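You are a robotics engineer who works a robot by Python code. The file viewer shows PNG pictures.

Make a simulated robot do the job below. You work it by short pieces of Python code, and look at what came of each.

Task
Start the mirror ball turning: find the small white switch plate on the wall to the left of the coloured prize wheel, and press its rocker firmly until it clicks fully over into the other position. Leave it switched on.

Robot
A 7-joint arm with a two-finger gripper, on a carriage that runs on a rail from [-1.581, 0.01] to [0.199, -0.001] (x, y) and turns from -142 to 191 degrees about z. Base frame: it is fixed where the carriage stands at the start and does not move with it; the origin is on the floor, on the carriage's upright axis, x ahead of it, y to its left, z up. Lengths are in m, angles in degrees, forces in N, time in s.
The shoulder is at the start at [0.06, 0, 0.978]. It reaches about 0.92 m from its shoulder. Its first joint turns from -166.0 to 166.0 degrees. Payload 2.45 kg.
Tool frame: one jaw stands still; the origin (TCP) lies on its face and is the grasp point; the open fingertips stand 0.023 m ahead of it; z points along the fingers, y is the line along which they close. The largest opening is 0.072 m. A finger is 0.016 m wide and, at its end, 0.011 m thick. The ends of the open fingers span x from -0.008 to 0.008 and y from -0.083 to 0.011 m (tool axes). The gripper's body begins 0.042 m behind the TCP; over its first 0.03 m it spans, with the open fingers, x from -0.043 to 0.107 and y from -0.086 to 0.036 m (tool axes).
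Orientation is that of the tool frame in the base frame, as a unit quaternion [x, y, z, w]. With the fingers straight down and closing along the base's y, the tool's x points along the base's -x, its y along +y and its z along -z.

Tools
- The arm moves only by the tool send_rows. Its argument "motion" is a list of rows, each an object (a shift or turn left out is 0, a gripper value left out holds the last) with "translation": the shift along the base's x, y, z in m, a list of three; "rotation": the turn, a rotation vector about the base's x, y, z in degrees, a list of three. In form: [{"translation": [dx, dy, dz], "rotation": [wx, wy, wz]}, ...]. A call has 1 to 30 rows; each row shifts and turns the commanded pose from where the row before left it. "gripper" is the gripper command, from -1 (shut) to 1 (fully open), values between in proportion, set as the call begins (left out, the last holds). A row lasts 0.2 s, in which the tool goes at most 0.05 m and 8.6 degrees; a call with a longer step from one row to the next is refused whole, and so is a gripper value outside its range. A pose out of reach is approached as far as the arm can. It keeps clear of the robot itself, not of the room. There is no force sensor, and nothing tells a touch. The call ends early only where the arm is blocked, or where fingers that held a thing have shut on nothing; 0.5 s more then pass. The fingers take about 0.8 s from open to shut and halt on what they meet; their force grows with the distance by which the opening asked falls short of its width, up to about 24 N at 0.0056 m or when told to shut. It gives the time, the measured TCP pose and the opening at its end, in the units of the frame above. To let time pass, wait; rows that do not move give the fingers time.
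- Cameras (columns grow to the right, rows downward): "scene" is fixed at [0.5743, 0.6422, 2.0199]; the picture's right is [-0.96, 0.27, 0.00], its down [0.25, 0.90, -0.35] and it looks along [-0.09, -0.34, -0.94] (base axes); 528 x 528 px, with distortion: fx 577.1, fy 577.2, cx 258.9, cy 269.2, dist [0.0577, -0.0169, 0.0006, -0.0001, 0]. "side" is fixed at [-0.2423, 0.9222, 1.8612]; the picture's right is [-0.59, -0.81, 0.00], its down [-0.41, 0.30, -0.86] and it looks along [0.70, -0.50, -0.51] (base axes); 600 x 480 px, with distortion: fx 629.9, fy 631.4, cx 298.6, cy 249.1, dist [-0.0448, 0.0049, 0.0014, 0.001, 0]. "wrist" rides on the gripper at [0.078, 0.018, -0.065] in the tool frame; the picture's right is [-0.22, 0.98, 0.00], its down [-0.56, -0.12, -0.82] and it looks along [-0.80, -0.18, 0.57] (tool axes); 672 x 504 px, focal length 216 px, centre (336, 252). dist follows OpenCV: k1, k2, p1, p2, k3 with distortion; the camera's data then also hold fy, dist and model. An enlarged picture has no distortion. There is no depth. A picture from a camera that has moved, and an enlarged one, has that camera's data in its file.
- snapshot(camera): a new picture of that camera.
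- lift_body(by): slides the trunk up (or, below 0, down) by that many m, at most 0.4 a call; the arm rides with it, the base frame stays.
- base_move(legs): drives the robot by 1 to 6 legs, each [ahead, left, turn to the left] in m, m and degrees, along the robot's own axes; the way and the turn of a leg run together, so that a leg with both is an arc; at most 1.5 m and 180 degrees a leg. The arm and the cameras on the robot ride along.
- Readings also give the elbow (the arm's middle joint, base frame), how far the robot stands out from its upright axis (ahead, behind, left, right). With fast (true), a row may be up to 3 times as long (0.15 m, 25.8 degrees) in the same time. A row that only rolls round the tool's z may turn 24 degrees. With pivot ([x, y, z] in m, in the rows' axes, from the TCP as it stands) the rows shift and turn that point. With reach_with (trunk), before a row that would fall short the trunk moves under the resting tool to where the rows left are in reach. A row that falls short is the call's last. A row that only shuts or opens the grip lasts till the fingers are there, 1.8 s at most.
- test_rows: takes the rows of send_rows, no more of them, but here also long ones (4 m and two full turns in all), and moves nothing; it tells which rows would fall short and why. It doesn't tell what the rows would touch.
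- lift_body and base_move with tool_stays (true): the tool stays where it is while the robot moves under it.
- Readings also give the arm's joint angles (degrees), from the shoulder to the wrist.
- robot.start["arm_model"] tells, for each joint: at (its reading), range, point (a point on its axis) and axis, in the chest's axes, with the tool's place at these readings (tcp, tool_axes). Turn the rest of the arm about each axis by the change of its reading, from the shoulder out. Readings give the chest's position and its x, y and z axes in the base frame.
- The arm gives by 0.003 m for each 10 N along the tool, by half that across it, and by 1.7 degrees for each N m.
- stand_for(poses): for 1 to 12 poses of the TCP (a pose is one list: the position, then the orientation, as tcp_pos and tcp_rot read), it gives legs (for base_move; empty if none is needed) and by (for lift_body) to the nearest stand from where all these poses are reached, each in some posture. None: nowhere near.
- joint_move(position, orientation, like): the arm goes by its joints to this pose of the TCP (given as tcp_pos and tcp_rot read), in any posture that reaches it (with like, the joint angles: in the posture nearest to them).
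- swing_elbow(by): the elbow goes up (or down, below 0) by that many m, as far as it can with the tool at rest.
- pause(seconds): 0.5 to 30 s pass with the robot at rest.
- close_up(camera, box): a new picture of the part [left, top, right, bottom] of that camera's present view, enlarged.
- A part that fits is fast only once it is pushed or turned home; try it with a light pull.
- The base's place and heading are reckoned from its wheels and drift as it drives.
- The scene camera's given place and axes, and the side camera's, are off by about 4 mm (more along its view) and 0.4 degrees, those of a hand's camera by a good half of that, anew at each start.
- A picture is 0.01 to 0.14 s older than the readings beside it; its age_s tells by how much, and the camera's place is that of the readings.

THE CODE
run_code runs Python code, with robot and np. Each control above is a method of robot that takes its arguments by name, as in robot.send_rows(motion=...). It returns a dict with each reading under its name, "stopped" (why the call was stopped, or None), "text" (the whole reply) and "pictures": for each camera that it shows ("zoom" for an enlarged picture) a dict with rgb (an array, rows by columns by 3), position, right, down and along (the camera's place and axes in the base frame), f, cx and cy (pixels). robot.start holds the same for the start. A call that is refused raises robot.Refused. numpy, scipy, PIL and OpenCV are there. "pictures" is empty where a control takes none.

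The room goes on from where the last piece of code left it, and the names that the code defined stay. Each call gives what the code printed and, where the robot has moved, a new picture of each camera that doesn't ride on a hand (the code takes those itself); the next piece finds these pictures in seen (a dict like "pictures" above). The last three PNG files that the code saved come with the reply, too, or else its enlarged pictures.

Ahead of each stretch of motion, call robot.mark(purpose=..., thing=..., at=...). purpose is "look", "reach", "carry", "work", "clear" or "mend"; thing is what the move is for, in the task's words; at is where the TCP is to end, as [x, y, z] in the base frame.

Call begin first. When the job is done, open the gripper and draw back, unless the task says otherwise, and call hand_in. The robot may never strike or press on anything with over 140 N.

Request:
begin()

```text
The code runs in /workdir/runs/start0.
clock: 0.0
tcp_pos: [0.3785, 0.1356, 1.3799]
tcp_rot: [0.0, 1.0, 0.001, 0.0]
finger_gap: 0.072
joint angles: [-7.9, 5.4, 17.7, 57.7, -72.6, 160.3, -46.1]
elbow: [0.131, 0.0208, 1.3781]
trunk travel left (down, up): [-0.461, 0.129]
robot x, y, heading: [-0.0022, -0.0019, -0.0]
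stands out: [0.443, 1.792, 0.256, 0.218]
chest position: [0.0004, -0.0008, 0.9785]
chest axes: [[1.0, 0.0, 0.0], [0.0, 1.0, 0.0], [0.0, 0.0, 1.0]]
at 0 s; pictures: scene, side
```

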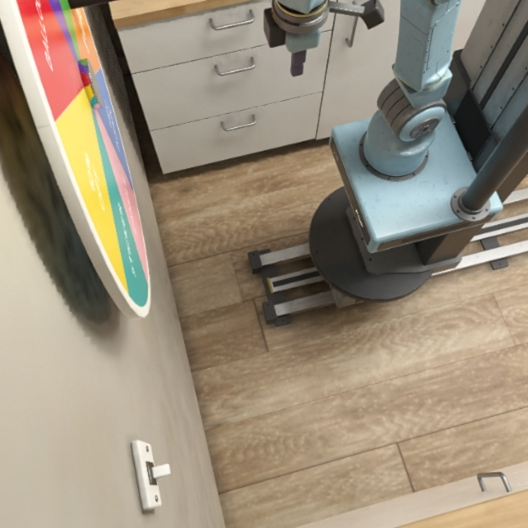

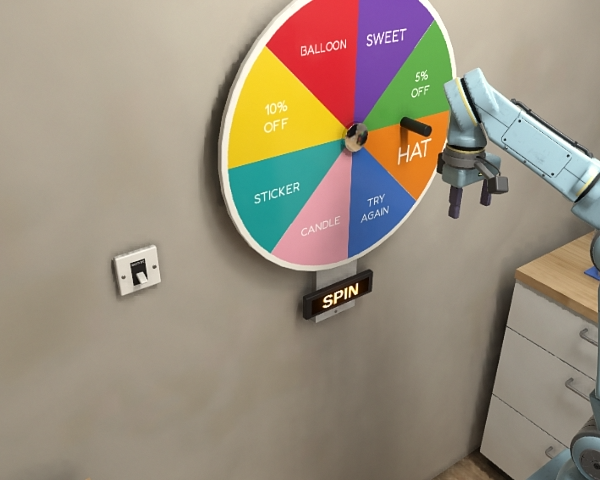

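```python
print(robot.start.keys())
print(robot.start['arm_model'])
from PIL import Image
a=robot.close_up(camera='scene',box=[105,430,195,520])
b=robot.close_up(camera='side',box=[95,230,180,310])
za=a['pictures']['zoom'];zb=b['pictures']['zoom']
for z in (za,zb):
    print({k:(v if k!='rgb' else v.shape) for k,v in z.items()})
w=robot.snapshot(camera='wrist')
print(w['text'])
Image.fromarray(za['rgb']).save('a.png');Image.fromarray(zb['rgb']).save('b.png')
Image.fromarray(w['pictures']['wrist']['rgb']).save('w.png')
```

```text
dict_keys(['stopped', 'text', 'clock', 'tcp_pos', 'tcp_rot', 'finger_gap', 'joint angles', 'elbow', 'trunk travel left (down, up)', 'robot x, y, heading', 'stands out', 'chest position', 'chest axes', 'pictures', 'arm_model'])
{'at': [-7.88, 5.36, 17.71, 57.72, -72.59, 160.26, -46.08], 'range': [[-164.0, 164.0], [-84.0, 118.0], [-147.0, 147.0], [2.0, 147.0], [-164.0, 164.0], [-164.0, 164.0], [-172.0, 172.0]], 'point': [[0.06, 0.0, -0.1684], [0.06, 0.0, 0.0], [0.0713, 0.0016, 0.1212], [0.1319, 0.0217, 0.4007], [0.2004, 0.0519, 0.4821], [0.3786, 0.1338, 0.5827], [0.3786, 0.1338, 0.5127]], 'axis': [[0.0, 0.0, -1.0], [-0.1371, 0.9906, 0.0], [0.0925, 0.0128, 0.9956], [-0.4306, 0.9021, 0.0284], [0.8084, 0.3715, 0.4565], [0.6243, 0.6009, -0.4991], [0.0005, 0.0013, -1.0]], 'slides': [False, False, False, False, False, False, False], 'tcp': [0.3787, 0.134, 0.4011], 'tool_axes': [[-1.0, 0.0006, -0.0005], [0.0006, 1.0, 0.0013], [0.0005, 0.0013, -1.0]]}
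{'position': array([0.5743, 0.6422, 2.0199]), 'right': array([-0.9638,  0.2666,  0.    ]), 'down': array([ 0.2494,  0.9017, -0.3533]), 'along': array([-0.0942, -0.3405, -0.9355]), 'f': 3408.3, 'cx': 901.0, 'cy': -938.7, 'age_s': 0.099, 'rgb': (528, 528, 3)}
{'position': array([-0.2423,  0.9222,  1.8612]), 'right': array([-0.5854, -0.8108,  0.    ]), 'down': array([-0.4134,  0.2985, -0.8602]), 'along': array([ 0.6974, -0.5035, -0.51  ]), 'f': 3757.7, 'cx': 1265.2, 'cy': 114.8, 'age_s': 0.05, 'rgb': (479, 600, 3)}
taken
at 0 s; pictures: a.png, b.png, w.png
```

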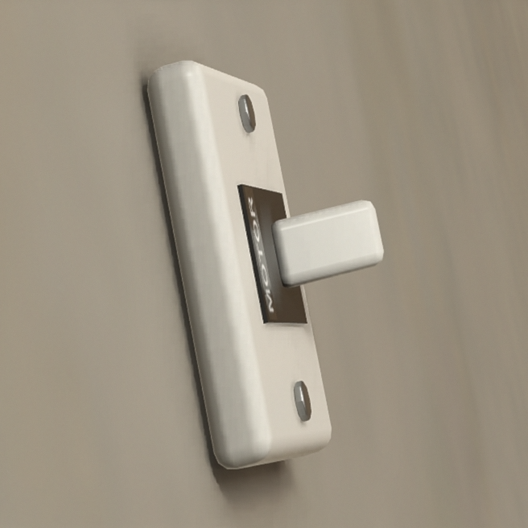

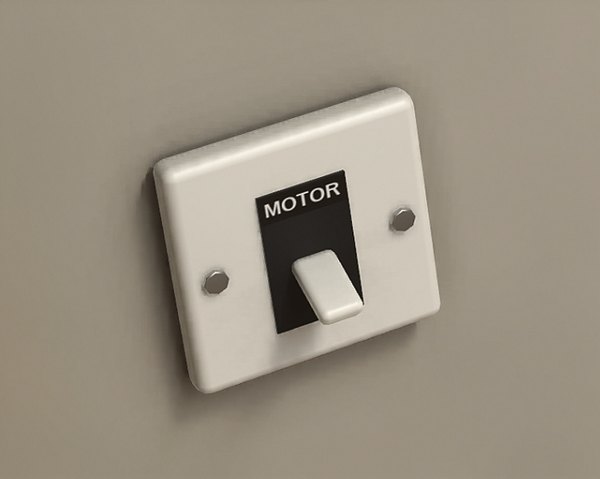

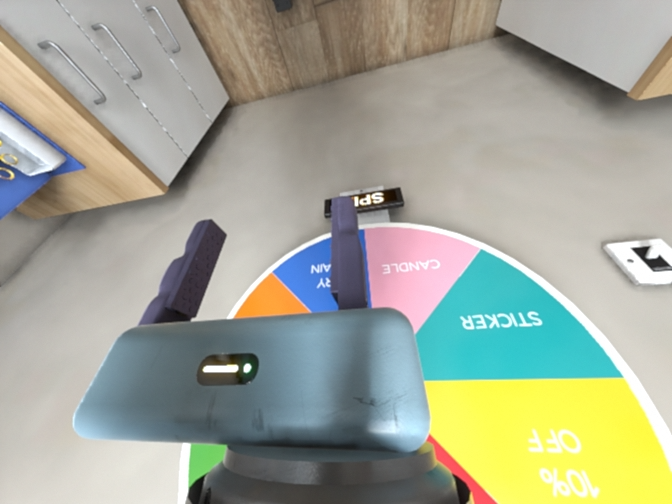

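```python
def ray(c,u,v):
    d=np.array(c['along'])+np.array(c['right'])*(u-c['cx'])/c['f']+np.array(c['down'])*(v-c['cy'])/c['f']
    return np.array(c['position']),d/np.linalg.norm(d)
def tri(*rs):
    A=np.zeros((3,3));B=np.zeros(3)
    for p,d in rs:
        M=np.eye(3)-np.outer(d,d);A+=M;B+=M@p
    X=np.linalg.solve(A,B)
    return X,[float(np.linalg.norm(np.cross(X-p,d))) for p,d in rs]
def proj(c,X):
    d=np.array(X)-c['position'];z=d@c['along']
    return np.array([c['cx']+c['f']*(d@c['right'])/z,c['cy']+c['f']*(d@c['down'])/z])
np.set_printoptions(precision=4,suppress=True)
pts={'screwR':((248,113),(402,219)),'screwL':((304,400),(216,282)),
'blackTL':((263,322),(256,198)),'blackTR':((238,184),(344,169)),'blackBL':((307,323),(277,334)),'blackBR':((282,194),(364,303)),
'tipTopL':((380,257),(324,313)),'tipTopR':((371,203),(361,300)),
'rootTopL':((283,280),(296,261)),'rootTopR':((275,222),(331,250))}
for k,(p,q) in pts.items():
    print(k,*tri(ray(za,*p),ray(zb,*q)))
a2=robot.close_up(camera='scene',box=[135,450,180,495])['pictures']['zoom']
b2=robot.close_up(camera='side',box=[118,255,163,291])['pictures']['zoom']
w2=robot.close_up(camera='wrist',box=[592,230,672,290])['pictures']['zoom']
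Image.fromarray(a2['rgb']).save('a.png');Image.fromarray(b2['rgb']).save('b.png');Image.fromarray(w2['rgb']).save('w.png')
```

```text
screwR [0.6995 0.5627 1.2476] [0.004517774995894073, 0.004517774995894046]
screwL [0.6998 0.6226 1.2471] [0.00436534314483535, 0.004365343144835537]
blackTL [0.7012 0.6062 1.27  ] [0.004251888139187058, 0.004251888139187179]
blackTR [0.7006 0.5784 1.2705] [0.004294369625461205, 0.004294369625461157]
blackBL [0.7    0.6067 1.2222] [0.004479131855374003, 0.004479131855373738]
blackBR [0.6996 0.5787 1.2229] [0.004249936491992807, 0.004249936491992527]
tipTopL [0.6795 0.5984 1.2377] [0.004374404764609535, 0.00437440476460962]
tipTopR [0.6789 0.5869 1.2382] [0.004219557698473903, 0.004219557698473792]
rootTopL [0.6994 0.5978 1.2454] [0.004241996303049949, 0.00424199630305016]
rootTopR [0.6988 0.5863 1.2455] [0.004720421114298254, 0.004720421114298468]
at 0 s; pictures: a.png, b.png, w.png
```

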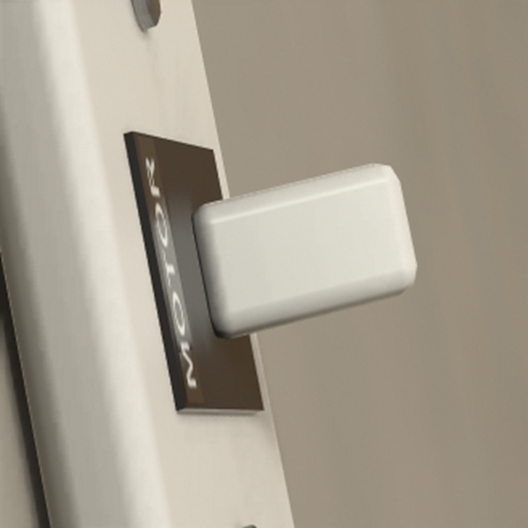

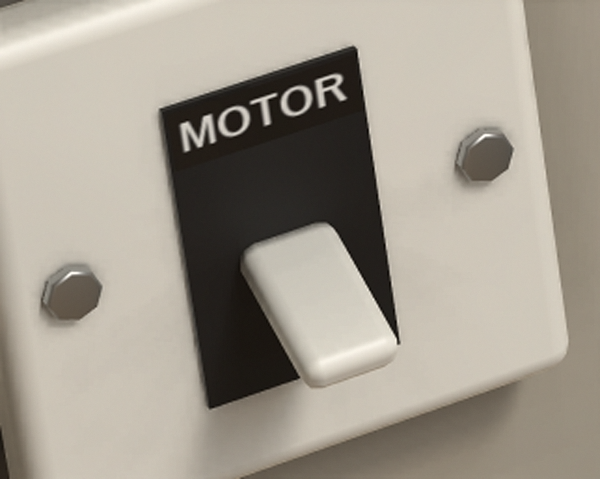

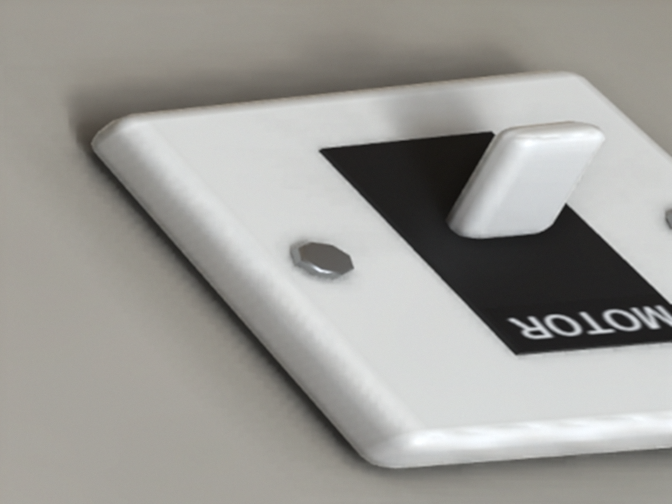

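```python
from scipy.spatial.transform import Rotation as R
wp={'screwR':(324,259),'blackTR':(516,355),'blackBR':(319,150),'blackBL':(494,131)}
for k,q in wp.items():
    print(k,'scene+wrist',*tri(ray(za,*pts[k][0]),ray(w2,*q)))
    print(k,'side+wrist',*tri(ray(zb,*pts[k][1]),ray(w2,*q)))
    print(k,'all',*tri(ray(za,*pts[k][0]),ray(zb,*pts[k][1]),ray(w2,*q)))
R0=R.from_quat(robot.start['tcp_rot']);p0=np.array(robot.start['tcp_pos'])
def ori(yaw,pitch=0):
    return R.from_euler('z',yaw,degrees=True)*R.from_euler('y',-90+pitch,degrees=True)*R.from_quat([0,1,0,0])
for yaw in (0,15,25,35):
  for pitch in (0,15):
    Rt=ori(yaw,pitch);z=Rt.as_matrix()[:,2]
    ps=[np.array([0.62,0.5925,1.21])-0.023*z,np.array([0.69,0.5925,1.21])-0.023*z,np.array([0.69,0.5925,1.25])-0.023*z]
    print(yaw,pitch,robot.stand_for(poses=[list(p)+list(Rt.as_quat()) for p in ps])['text'])
    rows=[{'translation':list(ps[0]-p0),'rotation':list((Rt*R0.inv()).as_rotvec(degrees=True))},{'translation':list(ps[1]-ps[0])},{'translation':list(ps[2]-ps[1])}]
    print(robot.test_rows(motion=rows)['text'])
```

```text
screwR scene+wrist [0.6981 0.5582 1.2526] [0.0010717502758134825, 0.0010717502758135732]
screwR side+wrist [0.7053 0.5655 1.2472] [0.002253858513922085, 0.002253858513922106]
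screwR all [0.7004 0.5622 1.2492] [0.004471437605770313, 0.005115793694922432, 0.0029525436505572567]
blackTR scene+wrist [0.6993 0.574  1.2754] [0.0011041467294249576, 0.0011041467294250714]
blackTR side+wrist [0.7061 0.5811 1.2706] [0.0023463017612424513, 0.0023463017612428633]
blackTR all [0.7015 0.5779 1.2722] [0.004248260885378853, 0.004937792739233177, 0.0029816898096347573]
blackBR scene+wrist [0.6986 0.5741 1.2281] [0.0015539877537650091, 0.0015539877537649833]
blackBR side+wrist [0.706  0.5812 1.2223] [0.0024333308214377564, 0.002433330821437563]
blackBR all [0.7008 0.578  1.2244] [0.0043318973704429995, 0.004942339208437564, 0.0034286518778941445]
blackBL scene+wrist [0.6985 0.602  1.2283] [0.0011593213936680936, 0.0011593213936681541]
blackBL side+wrist [0.7055 0.6098 1.2224] [0.0024939634242934507, 0.002493963424293481]
blackBL all [0.7007 0.6063 1.2244] [0.0045387843225132935, 0.0051427227853532475, 0.0032709056121275532]
0 0 legs: [[0.196, -0.0013, 0.0], [0.0, 0.0, 30.0]]
by: 0.1
would fall short: row 2, 3 (row 2: the arm is stretched; short by 0.053 m and 0.0 degrees; no clear posture reaches the last pose from here; with reach_with the robot looks for a place from which the rows are in reach)
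0 15 legs: [[0.196, -0.0013, 0.0], [0.0, 0.0, 30.0]]
by: 0.1
would fall short: row 1, 2, 3 (row 1: the arm is stretched; short by 0.025 m and 3.0 degrees; no clear posture reaches the last pose from here; with reach_with the robot looks for a place from which the rows are in reach)
15 0 legs: [[0.196, -0.0013, 0.0], [0.0, 0.0, 15.0]]
by: 0.1
would fall short: row 3 (row 3: the arm is stretched; short by 0.02 m and 0.0 degrees; the last pose is in reach with the trunk moved by 0.05 m; with reach_with the robot looks for a place from which the rows are in reach)
15 15 legs: [[0.196, -0.0013, 0.0], [0.0, 0.0, 15.0]]
by: 0.1
would fall short: row 2, 3 (row 2: the arm is stretched; short by 0.029 m and 0.0 degrees; the last pose is in reach with the trunk moved by 0.1 m; with reach_with the robot looks for a place from which the rows are in reach)
25 0 legs: [[0.196, -0.0013, 0.0]]
by: 0.1
every row is in reach
25 15 legs: [[0.196, -0.0013, 0.0], [0.0, 0.0, 15.0]]
by: 0.1
would fall short: row 3 (row 3: the arm is stretched; short by 0.043 m and 0.0 degrees; the last pose is in reach with the trunk moved by 0.05 m; with reach_with the robot looks for a place from which the rows are in reach)
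35 0 legs: [[0.1562, -0.001, 0.0]]
by: 0.1
every row is in reach
35 15 legs: [[0.196, -0.0013, 0.0]]
by: 0.1
would fall short: row 3 (row 3: the arm is stretched; short by 0.021 m and 0.0 degrees; the last pose is in reach with the trunk moved by 0.05 m; with reach_with the robot looks for a place from which the rows are in reach)
at 0 s; pictures: scene, side
```

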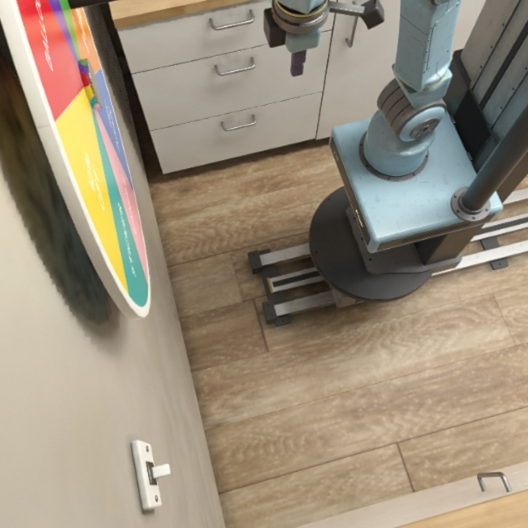

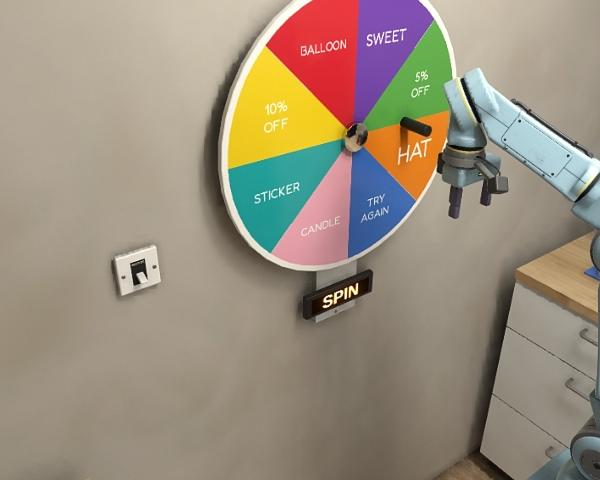

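```python
sa=robot.close_up(camera='scene',box=[0,0,330,330])['pictures']['zoom']
sb=robot.close_up(camera='side',box=[200,0,560,288])['pictures']['zoom']
Image.fromarray(sa['rgb']).save('a.png');Image.fromarray(sb['rgb']).save('b.png')
```

```text
at 0 s; pictures: a.png, b.png
```

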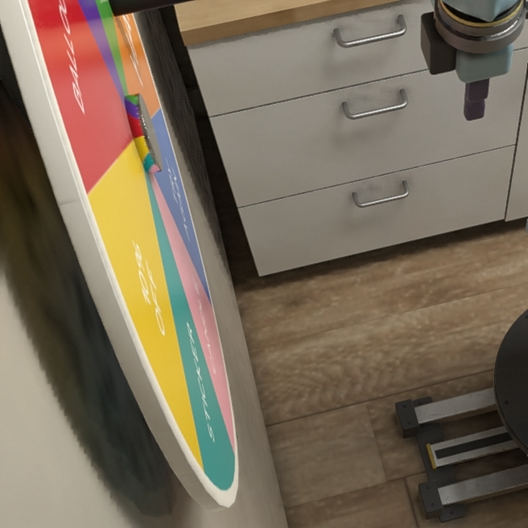

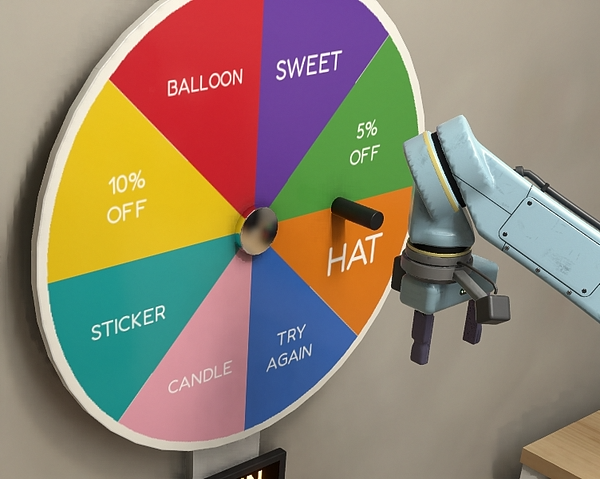

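```python
for k,(p,q) in {'hub':((149,130),(260,231)),'red/yellow':((88,192),(110,80)),'yel/teal':((203,470),(48,284)),'handle root':((113,3),(338,207))}.items():
    print(k,*tri(ray(sa,*p),ray(sb,*q)))
hr,_=tri(ray(sa,113,3),ray(sb,338,207))
p,d=ray(sb,377,220);print('handle end',p+d*(hr[1]-p[1])/d[1])
print('tcp in scene',proj(sa,p0+[0,0.0055,-0.023]),'side',proj(sb,p0+[0,0.0055,-0.023]))
Rt=ori(15);z=Rt.as_matrix()[:,2]
for bx in (0.08,0.1,0.12):
    ps=[np.array([0.69-bx,0.592,1.21])-(0.023+0.06)*z,np.array([0.69-bx,0.592,1.21])-0.023*z,np.array([0.70-bx,0.592,1.26])-0.023*z]
    rows=[{'translation':list(ps[0]-p0),'rotation':list((Rt*R0.inv()).as_rotvec(degrees=True))},{'translation':list(ps[1]-ps[0])},{'translation':list(ps[2]-ps[1])}]
    print(bx,robot.test_rows(motion=rows)['text'])
```

```text
hub [0.648  0.1321 1.4192] [0.004932012212579486, 0.00493201221257956]
red/yellow [0.6598 0.3339 1.6204] [0.00444308255717014, 0.004443082557170345]
yel/teal [0.6609 0.4179 1.4171] [0.005051920939174751, 0.005051920939174861]
handle root [ 0.6547 -0.0028  1.4196] [0.004487270402938333, 0.004487270402937971]
handle end [ 0.5912 -0.0028  1.4179]
tcp in scene [476.7682 123.0034] side [421.737  361.1253]
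0.08 every row is in reach
0.1 every row is in reach
0.12 every row is in reach
at 0 s; pictures: scene, side
```

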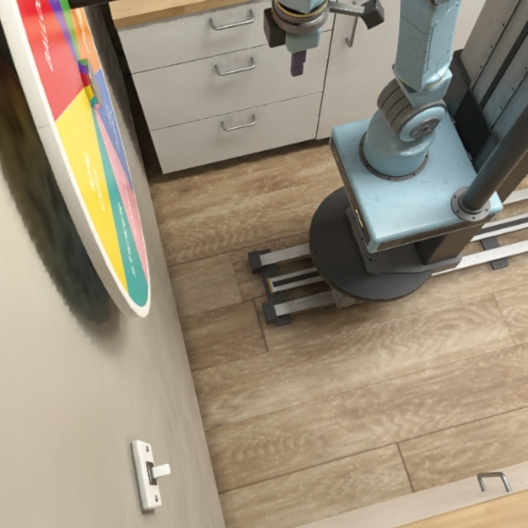

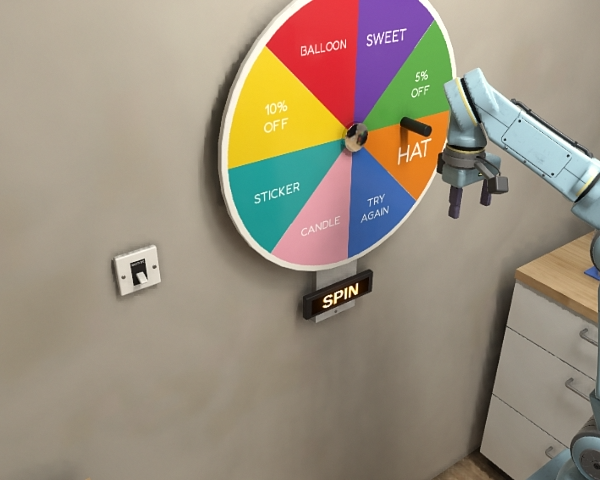

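```python
Rt=ori(15);zt=Rt.as_matrix()[:,2]
pre=np.array([0.69,0.592,1.214])-(0.023+0.045)*zt
robot.mark(purpose='reach',thing='switch rocker',at=[float(v) for v in pre])
r=robot.base_move(legs=[[0.1,0,0]]);print(r['text'])
p1=np.array(r['tcp_pos']);R1=R.from_quat(r['tcp_rot'])
N=16
t=np.linspace(0,1,N+1);s=0.5*t+0.5*(3*t**2-2*t**3)
c=np.array([0.51,0.50,1.23])
P=((1-s)**2)[:,None]*p1+(2*s*(1-s))[:,None]*c+(s**2)[:,None]*pre
rv=(Rt*R1.inv()).as_rotvec(degrees=True)
rows=[{'translation':[float(v) for v in P[i+1]-P[i]],'rotation':[float(v) for v in rv*(s[i+1]-s[i])]} for i in range(N)]
print(np.linalg.norm(np.diff(P,axis=0),axis=1).max(),np.linalg.norm(rv)*np.diff(s).max())
tt=robot.test_rows(motion=rows)['text'];print(tt)
if r['stopped'] is None and 'every row' in tt:
    r=robot.send_rows(motion=rows,gripper=-1);print(r['text'])
    w=robot.snapshot(camera='wrist')['pictures']['wrist']
    Image.fromarray(w['rgb']).save('w.png')
```

```text
clock: 1.4
tcp_pos: [0.4767, 0.134, 1.3801]
tcp_rot: [-0.001, 1.0, 0.001, 0.0]
finger_gap: 0.072
joint angles: [-7.9, 5.4, 17.7, 57.7, -72.6, 160.3, -46.1]
elbow: [0.2337, 0.0219, 1.3791]
trunk travel left (down, up): [-0.461, 0.129]
robot x, y, heading: [0.0989, -0.0023, -0.0]
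stands out: [0.443, 1.89, 0.256, 0.218]
chest position: [0.0982, -0.001, 0.9782]
chest axes: [[1.0, 0.0014, -0.0001], [-0.0014, 1.0, 0.0001], [0.0001, -0.0001, 1.0]]
0.04472712264013489 7.083002991095318
every row is in reach
clock: 5.0
tcp_pos: [0.6247, 0.5735, 1.2145]
tcp_rot: [-0.092, 0.7, 0.092, 0.702]
finger_gap: 0.0
joint angles: [-54.1, 38.7, 12.9, 69.1, -128.5, 63.0, 94.2]
elbow: [0.3183, 0.2318, 1.2726]
joints allow a turn about the tool's z of: [100.0, -270.0]
trunk travel left (down, up): [-0.461, 0.129]
robot x, y, heading: [0.0958, 0.0002, 0.3]
stands out: [0.551, 1.891, 0.59, 0.219]
chest position: [0.0986, -0.001, 0.9785]
chest axes: [[1.0, 0.0014, 0.0], [-0.0014, 1.0, 0.0001], [0.0, -0.0001, 1.0]]
at 5 s; pictures: scene, side, w.png
```

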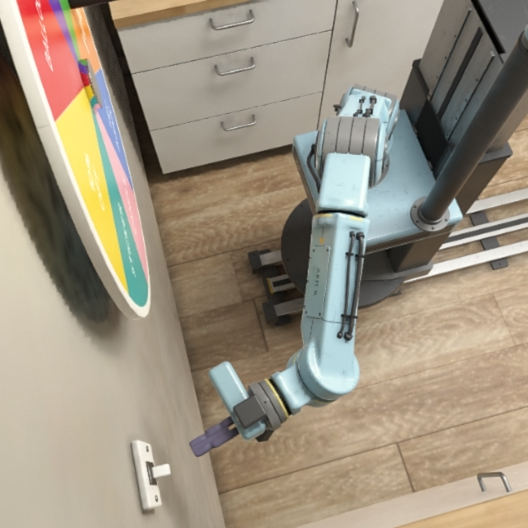

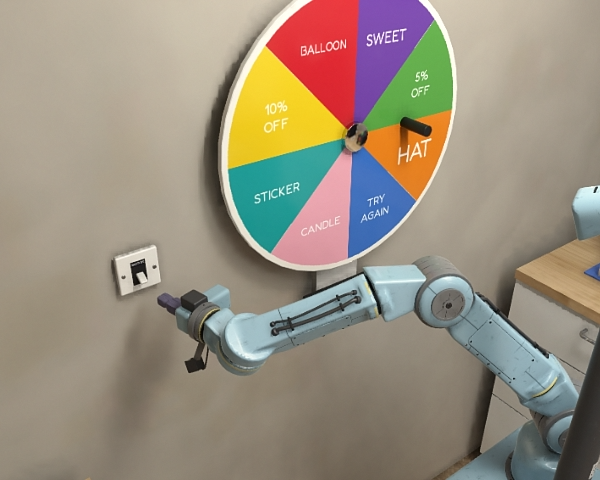

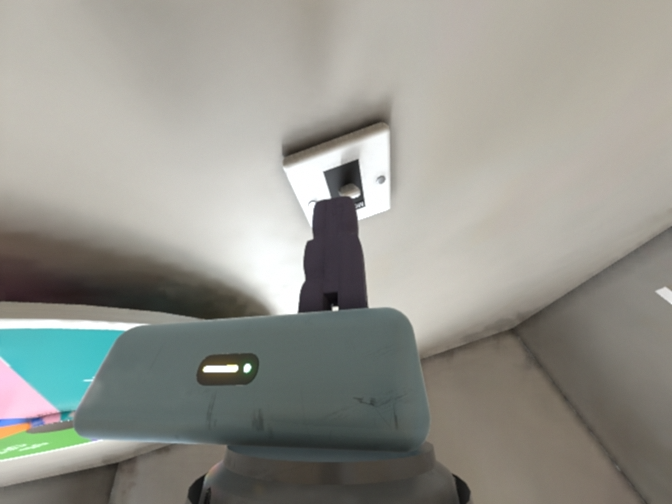

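```python
a3=robot.close_up(camera='scene',box=[120,410,230,520])['pictures']['zoom']
b3=robot.close_up(camera='side',box=[100,235,200,315])['pictures']['zoom']
w3=robot.close_up(camera='wrist',box=[260,115,420,235])['pictures']['zoom']
Image.fromarray(a3['rgb']).save('a.png');Image.fromarray(b3['rgb']).save('b.png');Image.fromarray(w3['rgb']).save('w.png')
pc=np.array(r['tcp_pos']);Rc=R.from_quat(r['tcp_rot'])
for n,l in {'topL':[-0.008,0.011,0.023],'topR':[-0.008,-0.011,0.023],'botL':[0.008,0.011,0.023],'botR':[0.008,-0.011,0.023]}.items():
    X=pc+Rc.apply(l);print(n,X,proj(a3,X),proj(b3,X),proj(w3,X))
for k,(p,q) in pts.items():
    X,_=tri(ray(za,*p),ray(zb,*q));print(k,proj(w3,X))
```

```text
topL [0.6441 0.5901 1.2226] [367.2681 255.4307] [346.0301 367.7121] [421.533  412.2698]
topR [0.6497 0.5688 1.2226] [329.2504 182.5291] [403.1936 335.1348] [262.6163 437.1454]
botL [0.6441 0.5901 1.2066] [372.9049 257.9125] [352.0736 411.5908] [404.4553 318.1409]
botR [0.6498 0.5688 1.2066] [335.5691 186.3902] [408.7461 378.6816] [228.0791 349.1302]
screwR [212.2219 363.1061]
screwL [505.8928 254.1594]
blackTL [436.2251 367.4476]
blackTR [313.6414 414.8159]
blackBL [408.8201 162.0009]
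blackBR [254.9299 223.1368]
tipTopL [412.9189 321.8308]
tipTopR [350.7155 349.2733]
rootTopL [382.353  292.3934]
rootTopR [326.0222 315.2039]
at 5 s; pictures: a.png, b.png, w.png
```

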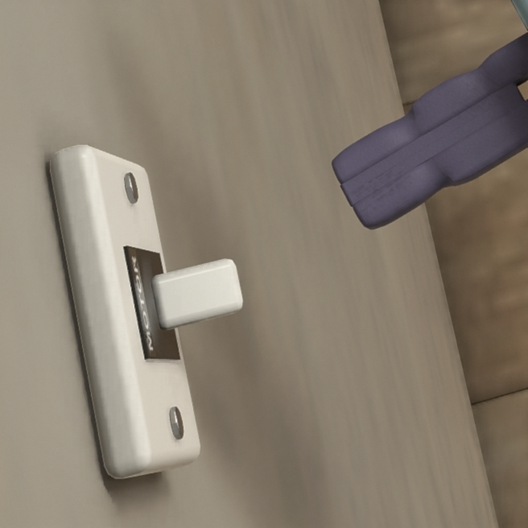

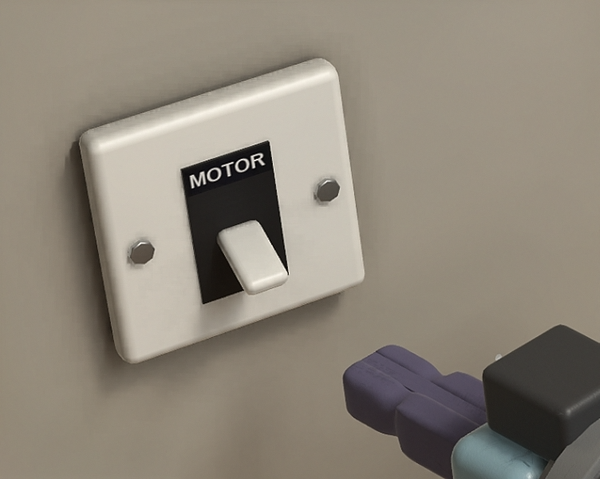

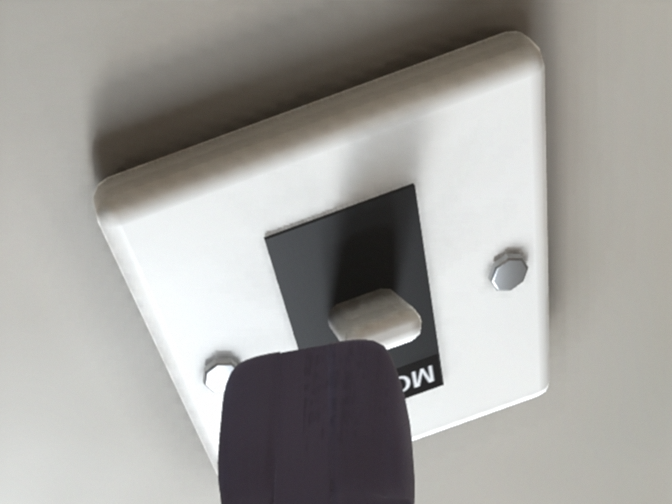

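```python
Xt=pc+Rc.apply([-0.008,0,0.023])
def corr(c,uv):
    _,d=ray(c,*uv);e=Xt-c['position'];e/=np.linalg.norm(e)
    return R.from_rotvec(np.cross(d,e))
Ca=corr(a3,(347,194));Cb=corr(b3,(369,356))
print(Ca.magnitude()*57.3,Cb.magnitude()*57.3)
def fix(c,C):
    c=dict(c)
    for k in('right','down','along'):c[k]=C.apply(np.array(c[k]))
    return c
wp3={'screwL':(509,273),'screwR':(220,377),'blackTL':(443,385),'blackBL':(414,184),'blackBR':(265,238),'tipTopL':(417,339)}
for k,(p,q) in pts.items():
    rs=[ray(fix(za,Ca),*p),ray(fix(zb,Cb),*q)]
    X,e=tri(*rs);print(k,X,np.array(e),proj(w3,X))
    if k in wp3:
        X,e=tri(*rs,ray(w3,*wp3[k]));print('   +wrist',X,np.array(e),wp3[k])
        X,e=tri(rs[0],ray(w3,*wp3[k]));print('   scene+wrist',X,np.array(e))
    if k in wp and k in wp3:
        X,e=tri(ray(w2,*wp[k]),ray(w3,*wp3[k]));print('   wrist+wrist',X,np.array(e))
w4=robot.close_up(camera='wrist',box=[310,155,390,215])['pictures']['zoom']
Image.fromarray(w4['rgb']).save('w.png')
```

```text
0.4617607568897794 0.11429433686239295
screwR [0.699  0.5652 1.2497] [0.0004 0.0004] [228.0587 368.1594]
   +wrist [0.6986 0.5646 1.2501] [0.0004 0.0012 0.0015] (220, 377)
   scene+wrist [0.6986 0.564  1.2506] [0.0009 0.0009]
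   wrist+wrist [0.7017 0.562  1.252 ] [0.0014 0.0014]
screwL [0.6993 0.6249 1.2493] [0.0003 0.0003] [519.1345 261.2654]
   +wrist [0.699  0.6243 1.2503] [0.0005 0.0013 0.0017] (509, 273)
   scene+wrist [0.6992 0.6238 1.2513] [0.001 0.001]
blackTL [0.7006 0.6086 1.2721] [0.0003 0.0003] [448.4153 372.6671]
   +wrist [0.6999 0.6081 1.2734] [0.0005 0.0012 0.0015] (443, 385)
   scene+wrist [0.7003 0.6077 1.2747] [0.0008 0.0008]
blackTR [0.7001 0.5807 1.2725] [0.0003 0.0003] [326.798  419.2487]
blackBL [0.6995 0.6092 1.2244] [0.0003 0.0003] [425.354  170.7186]
   +wrist [0.6992 0.6084 1.2253] [0.0005 0.0013 0.0017] (414, 184)
   scene+wrist [0.6993 0.6079 1.2261] [0.0011 0.0011]
   wrist+wrist [0.7026 0.6066 1.2271] [0.0013 0.0013]
blackBR [0.6991 0.5812 1.225 ] [0. 0.] [273.0215 230.6445]
   +wrist [0.6989 0.5807 1.2254] [0.0006 0.0007 0.0012] (265, 238)
   scene+wrist [0.699  0.5804 1.2257] [0.0009 0.0009]
   wrist+wrist [0.7032 0.5785 1.2271] [0.0017 0.0017]
tipTopL [0.6791 0.6009 1.2398] [0.0002 0.0002] [428.9284 328.2082]
   +wrist [0.6789 0.6001 1.2405] [0.0006 0.0012 0.0017] (417, 339)
   scene+wrist [0.679  0.5996 1.2412] [0.0011 0.0011]
tipTopR [0.6784 0.5894 1.2403] [0.0001 0.0001] [367.346  355.1829]
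rootTopL [0.6989 0.6002 1.2476] [0.0001 0.0001] [396.966  298.7839]
rootTopR [0.6983 0.5887 1.2476] [0.0006 0.0006] [341.1115 321.0733]
at 5 s; pictures: w.png
```

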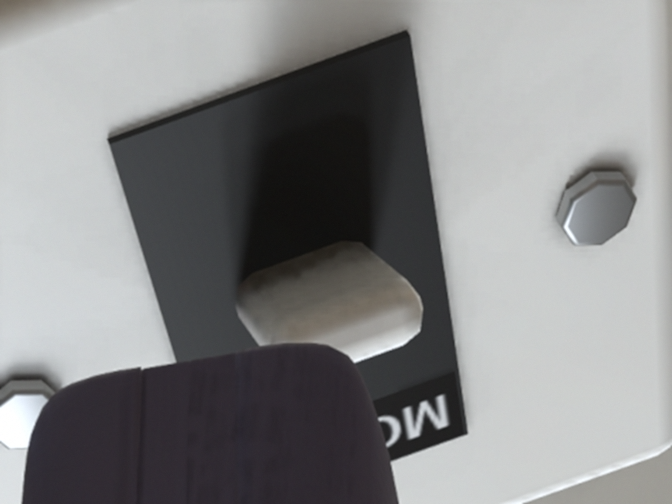

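```python
under=np.array([0.690,0.5945,1.217])-0.023*zt
top=under+[0,0,0.029]
L=lambda v:[float(x) for x in v]
robot.mark(purpose='work',thing='switch rocker',at=L(top))
d=under-pre
rows=[{'translation':L(d*f)} for f in (0.3,0.35,0.25,0.1)]+[{'translation':[0,0,dz]} for dz in (0.005,0.006,0.006,0.005,0.004,0.003)]
r=robot.send_rows(motion=rows);print(r['text'],top)
a3=robot.close_up(camera='scene',box=[120,420,220,520])['pictures']['zoom']
b3=robot.close_up(camera='side',box=[100,235,200,315])['pictures']['zoom']
w3=robot.close_up(camera='wrist',box=[240,115,440,265])['pictures']['zoom']
Image.fromarray(a3['rgb']).save('a.png');Image.fromarray(b3['rgb']).save('b.png');Image.fromarray(w3['rgb']).save('w.png')
```

```text
clock: 7.1
tcp_pos: [0.6668, 0.5873, 1.2413]
tcp_rot: [-0.092, 0.704, 0.089, 0.698]
finger_gap: 0.0
joint angles: [-52.2, 44.7, 14.6, 52.7, -120.6, 57.7, 82.5]
elbow: [0.3419, 0.2521, 1.2422]
joints allow a turn about the tool's z of: [110.0, -260.0]
trunk travel left (down, up): [-0.461, 0.129]
robot x, y, heading: [0.0957, 0.0002, 0.3]
stands out: [0.594, 1.891, 0.606, 0.218]
chest position: [0.0979, -0.0017, 0.9791]
chest axes: [[1.0, 0.0013, -0.0002], [-0.0013, 1.0, -0.0002], [0.0002, 0.0002, 1.0]] [0.6678 0.5885 1.246 ]
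at 9 s; pictures: scene, side, a.png, b.png, w.png
```

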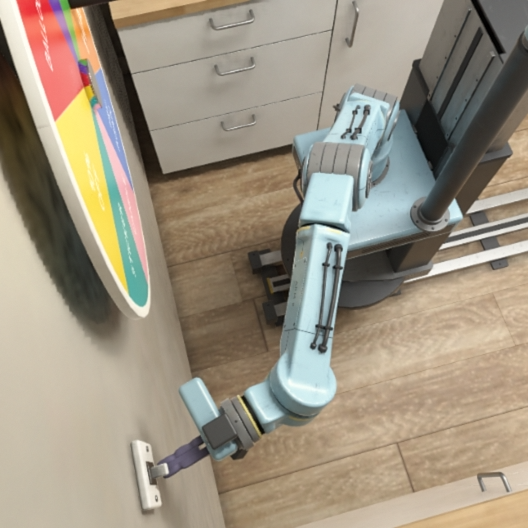

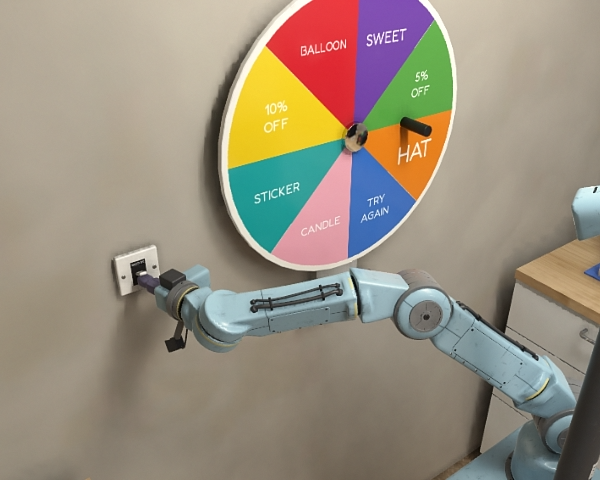

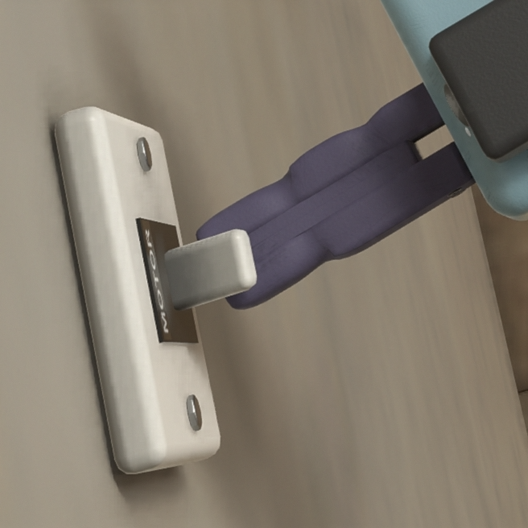

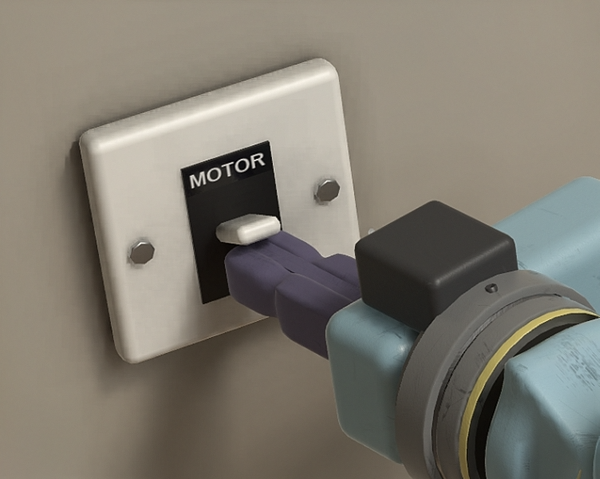

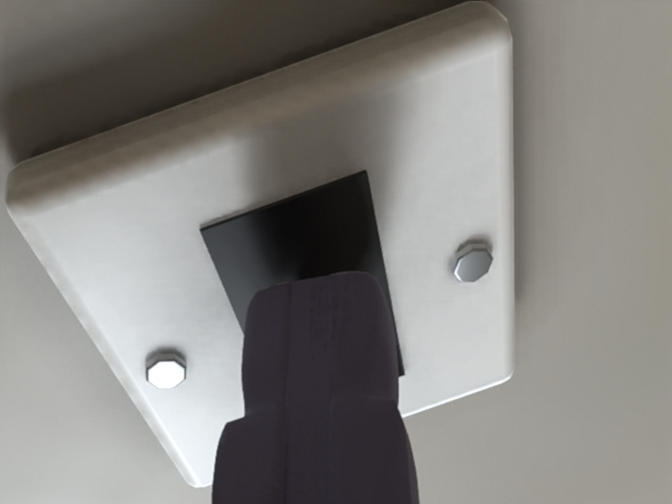

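```python
a4=robot.close_up(camera='scene',box=[135,450,180,495])['pictures']['zoom']
b4=robot.close_up(camera='side',box=[118,255,163,291])['pictures']['zoom']
Image.fromarray(np.hstack([a2['rgb'],a4['rgb']])).save('a.png');Image.fromarray(np.hstack([b2['rgb'],b4['rgb']])).save('b.png')
s_=robot.snapshot(camera='wrist');print(s_.keys(), s_['pictures']['wrist']['position'],w3['position'])
print(np.array(r['tcp_pos'])+R.from_quat(r['tcp_rot']).apply([0.078,0.018,-0.065]))
```

```text
dict_keys(['stopped', 'text', 'taken', 'pictures']) [0.5982 0.5882 1.1623] [0.5982 0.5882 1.1623]
[0.5987 0.5878 1.1638]
at 13 s; pictures: a.png, b.png
```

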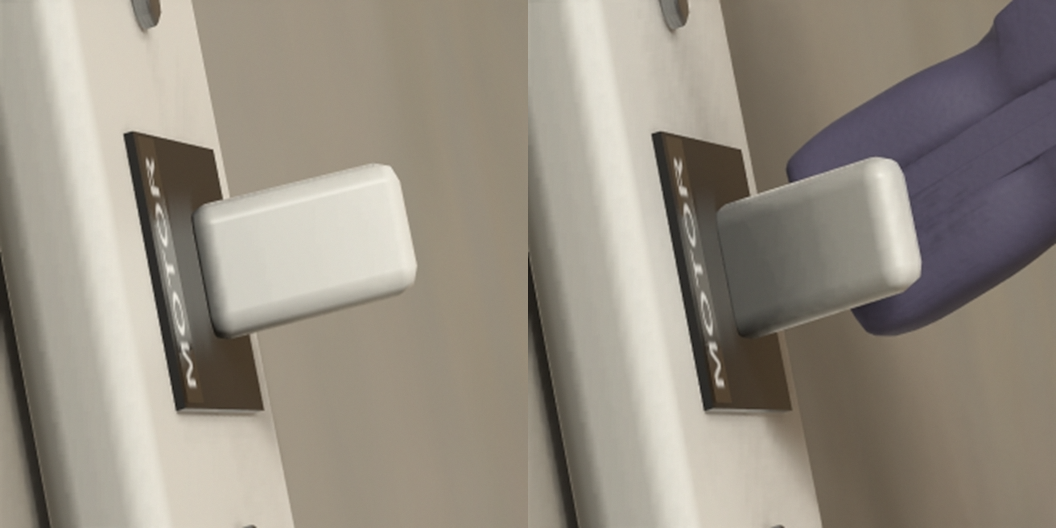

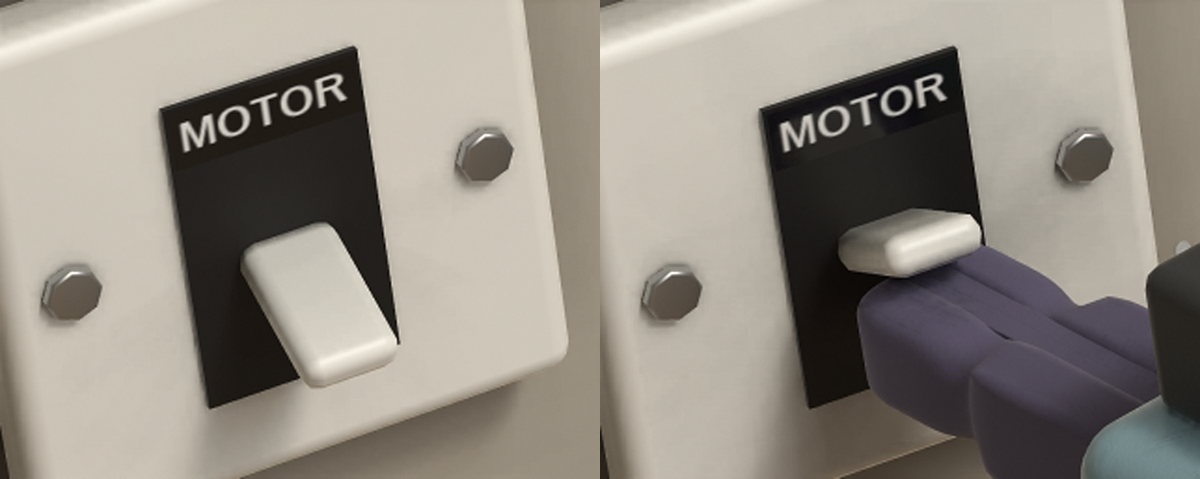

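```python
A=fix(a4,Ca);B=fix(b4,Cb)
def T(p,q):
    X,e=tri(ray(A,*p),ray(B,*q));print(X,np.array(e));return X
print('before')
t0=(T((405,270),(312,362))+T((384,182),(385,340)))/2;r0=(T((222,322),(252,245))+T((204,218),(322,223)))/2
print('after')
t1=(T((370,275),(293,238))+T((348,175),(366,217)))/2;r1=(T((213,322),(247,230))+T((192,218),(314,208)))/2
for t_,r_ in((t0,r0),(t1,r1)):
    d=t_-r_;print(d,np.degrees(np.arctan2(d[2],-d[0])))
```

```text
before
[0.6795 0.6004 1.2396] [0.0006 0.0006]
[0.6796 0.5904 1.2391] [0. 0.]
[0.698  0.6003 1.2485] [0.0001 0.0001]
[0.6979 0.5898 1.2483] [0.0004 0.0004]
after
[0.6804 0.6005 1.2589] [0.0002 0.0002]
[0.6806 0.5901 1.2583] [0.0002 0.0002]
[0.6987 0.6003 1.2506] [0.0002 0.0002]
[0.6989 0.5899 1.2503] [0.0007 0.0007]
[-0.0184  0.0003 -0.0091] -26.255896355242996
[-0.0183  0.0002  0.0081] 24.002838850322817
at 13 s; pictures: none, as the robot has not moved
```

```python
end=top-0.13*zt+[0,0,-0.01]
robot.mark(purpose='clear',thing='switch rocker',at=L(end))
r=robot.send_rows(motion=[{'translation':L(-0.004*zt+[0,0,-0.006])},{'translation':L(-0.014*zt+[0,0,-0.003])},{'translation':L(-0.022*zt+[0,0,-0.001])}])
print(r['stopped'],r['tcp_pos'])
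if r['stopped'] is None:
    r=robot.send_rows(motion=[{'translation':L(-f*zt)} for f in (0.025,0.03,0.023,0.012)],gripper=1);print(r['text'])
a5=robot.close_up(camera='scene',box=[135,450,180,495])['pictures']['zoom']
b5=robot.close_up(camera='side',box=[118,255,163,291])['pictures']['zoom']
w5=robot.snapshot(camera='wrist')['pictures']['wrist']
Image.fromarray(np.hstack([a4['rgb'],a5['rgb']])).save('a.png');Image.fromarray(np.hstack([b4['rgb'],b5['rgb']])).save('b.png');Image.fromarray(w5['rgb']).save('w.png')
```

```text
None [0.6288, 0.5779, 1.2377]
clock: 16.1
tcp_pos: [0.5417, 0.5543, 1.2367]
tcp_rot: [-0.09, 0.701, 0.092, 0.701]
finger_gap: 0.072
joint angles: [-60.1, 29.6, 11.9, 81.1, -127.9, 70.3, 94.2]
elbow: [0.266, 0.2029, 1.3139]
joints allow a turn about the tool's z of: [100.0, -270.0]
trunk travel left (down, up): [-0.461, 0.129]
robot x, y, heading: [0.0958, 0.0002, 0.3]
stands out: [0.488, 1.891, 0.572, 0.219]
chest position: [0.0978, -0.0019, 0.9794]
chest axes: [[1.0, 0.0013, -0.0001], [-0.0013, 1.0, 0.0001], [0.0001, -0.0001, 1.0]]
at 18 s; pictures: scene, side, a.png, b.png, w.png
```

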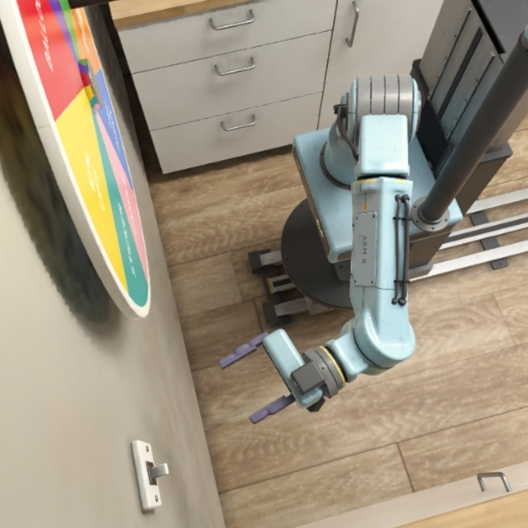

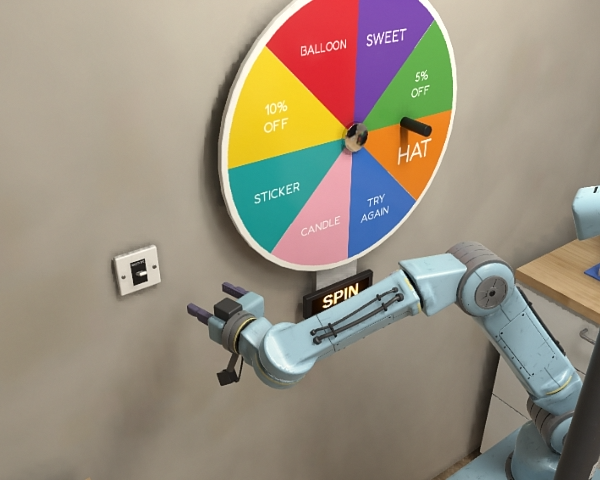

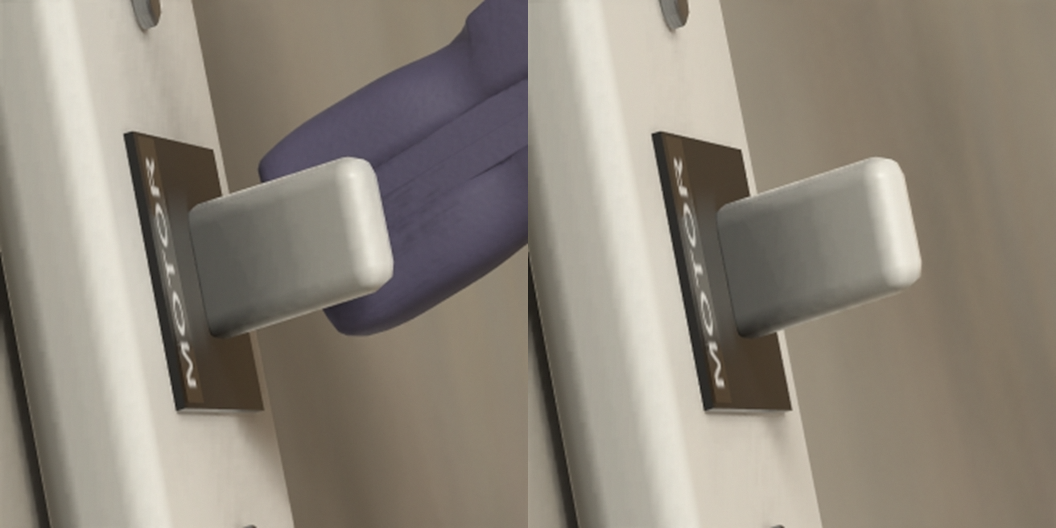

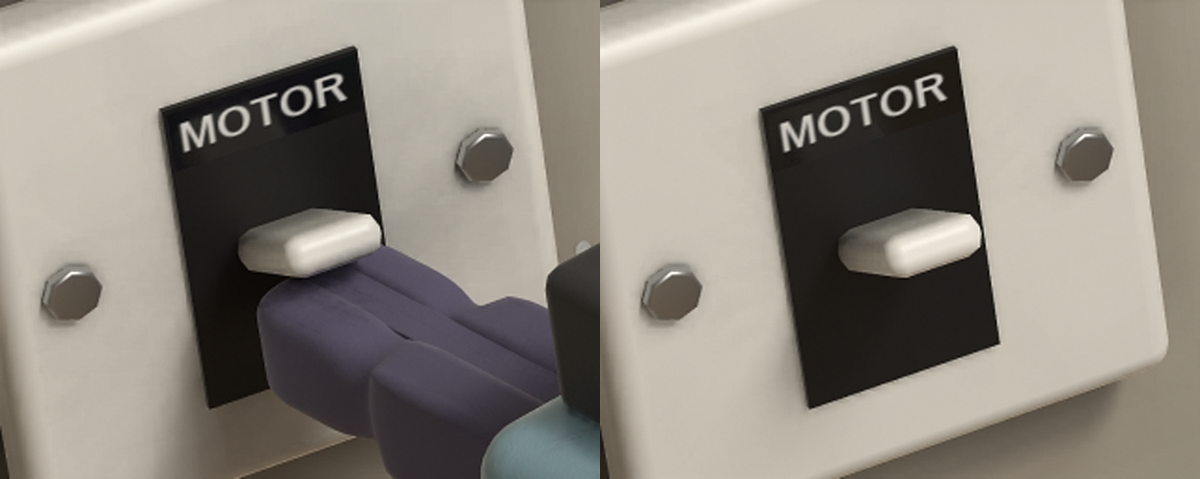

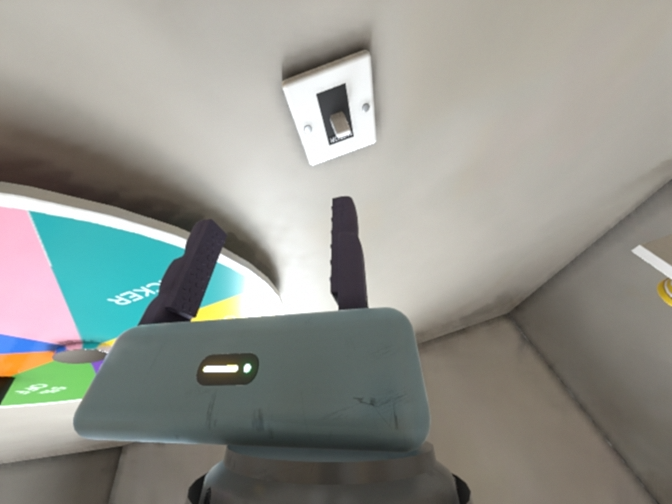

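Request:
hand_in()

```text
Handed in.
```

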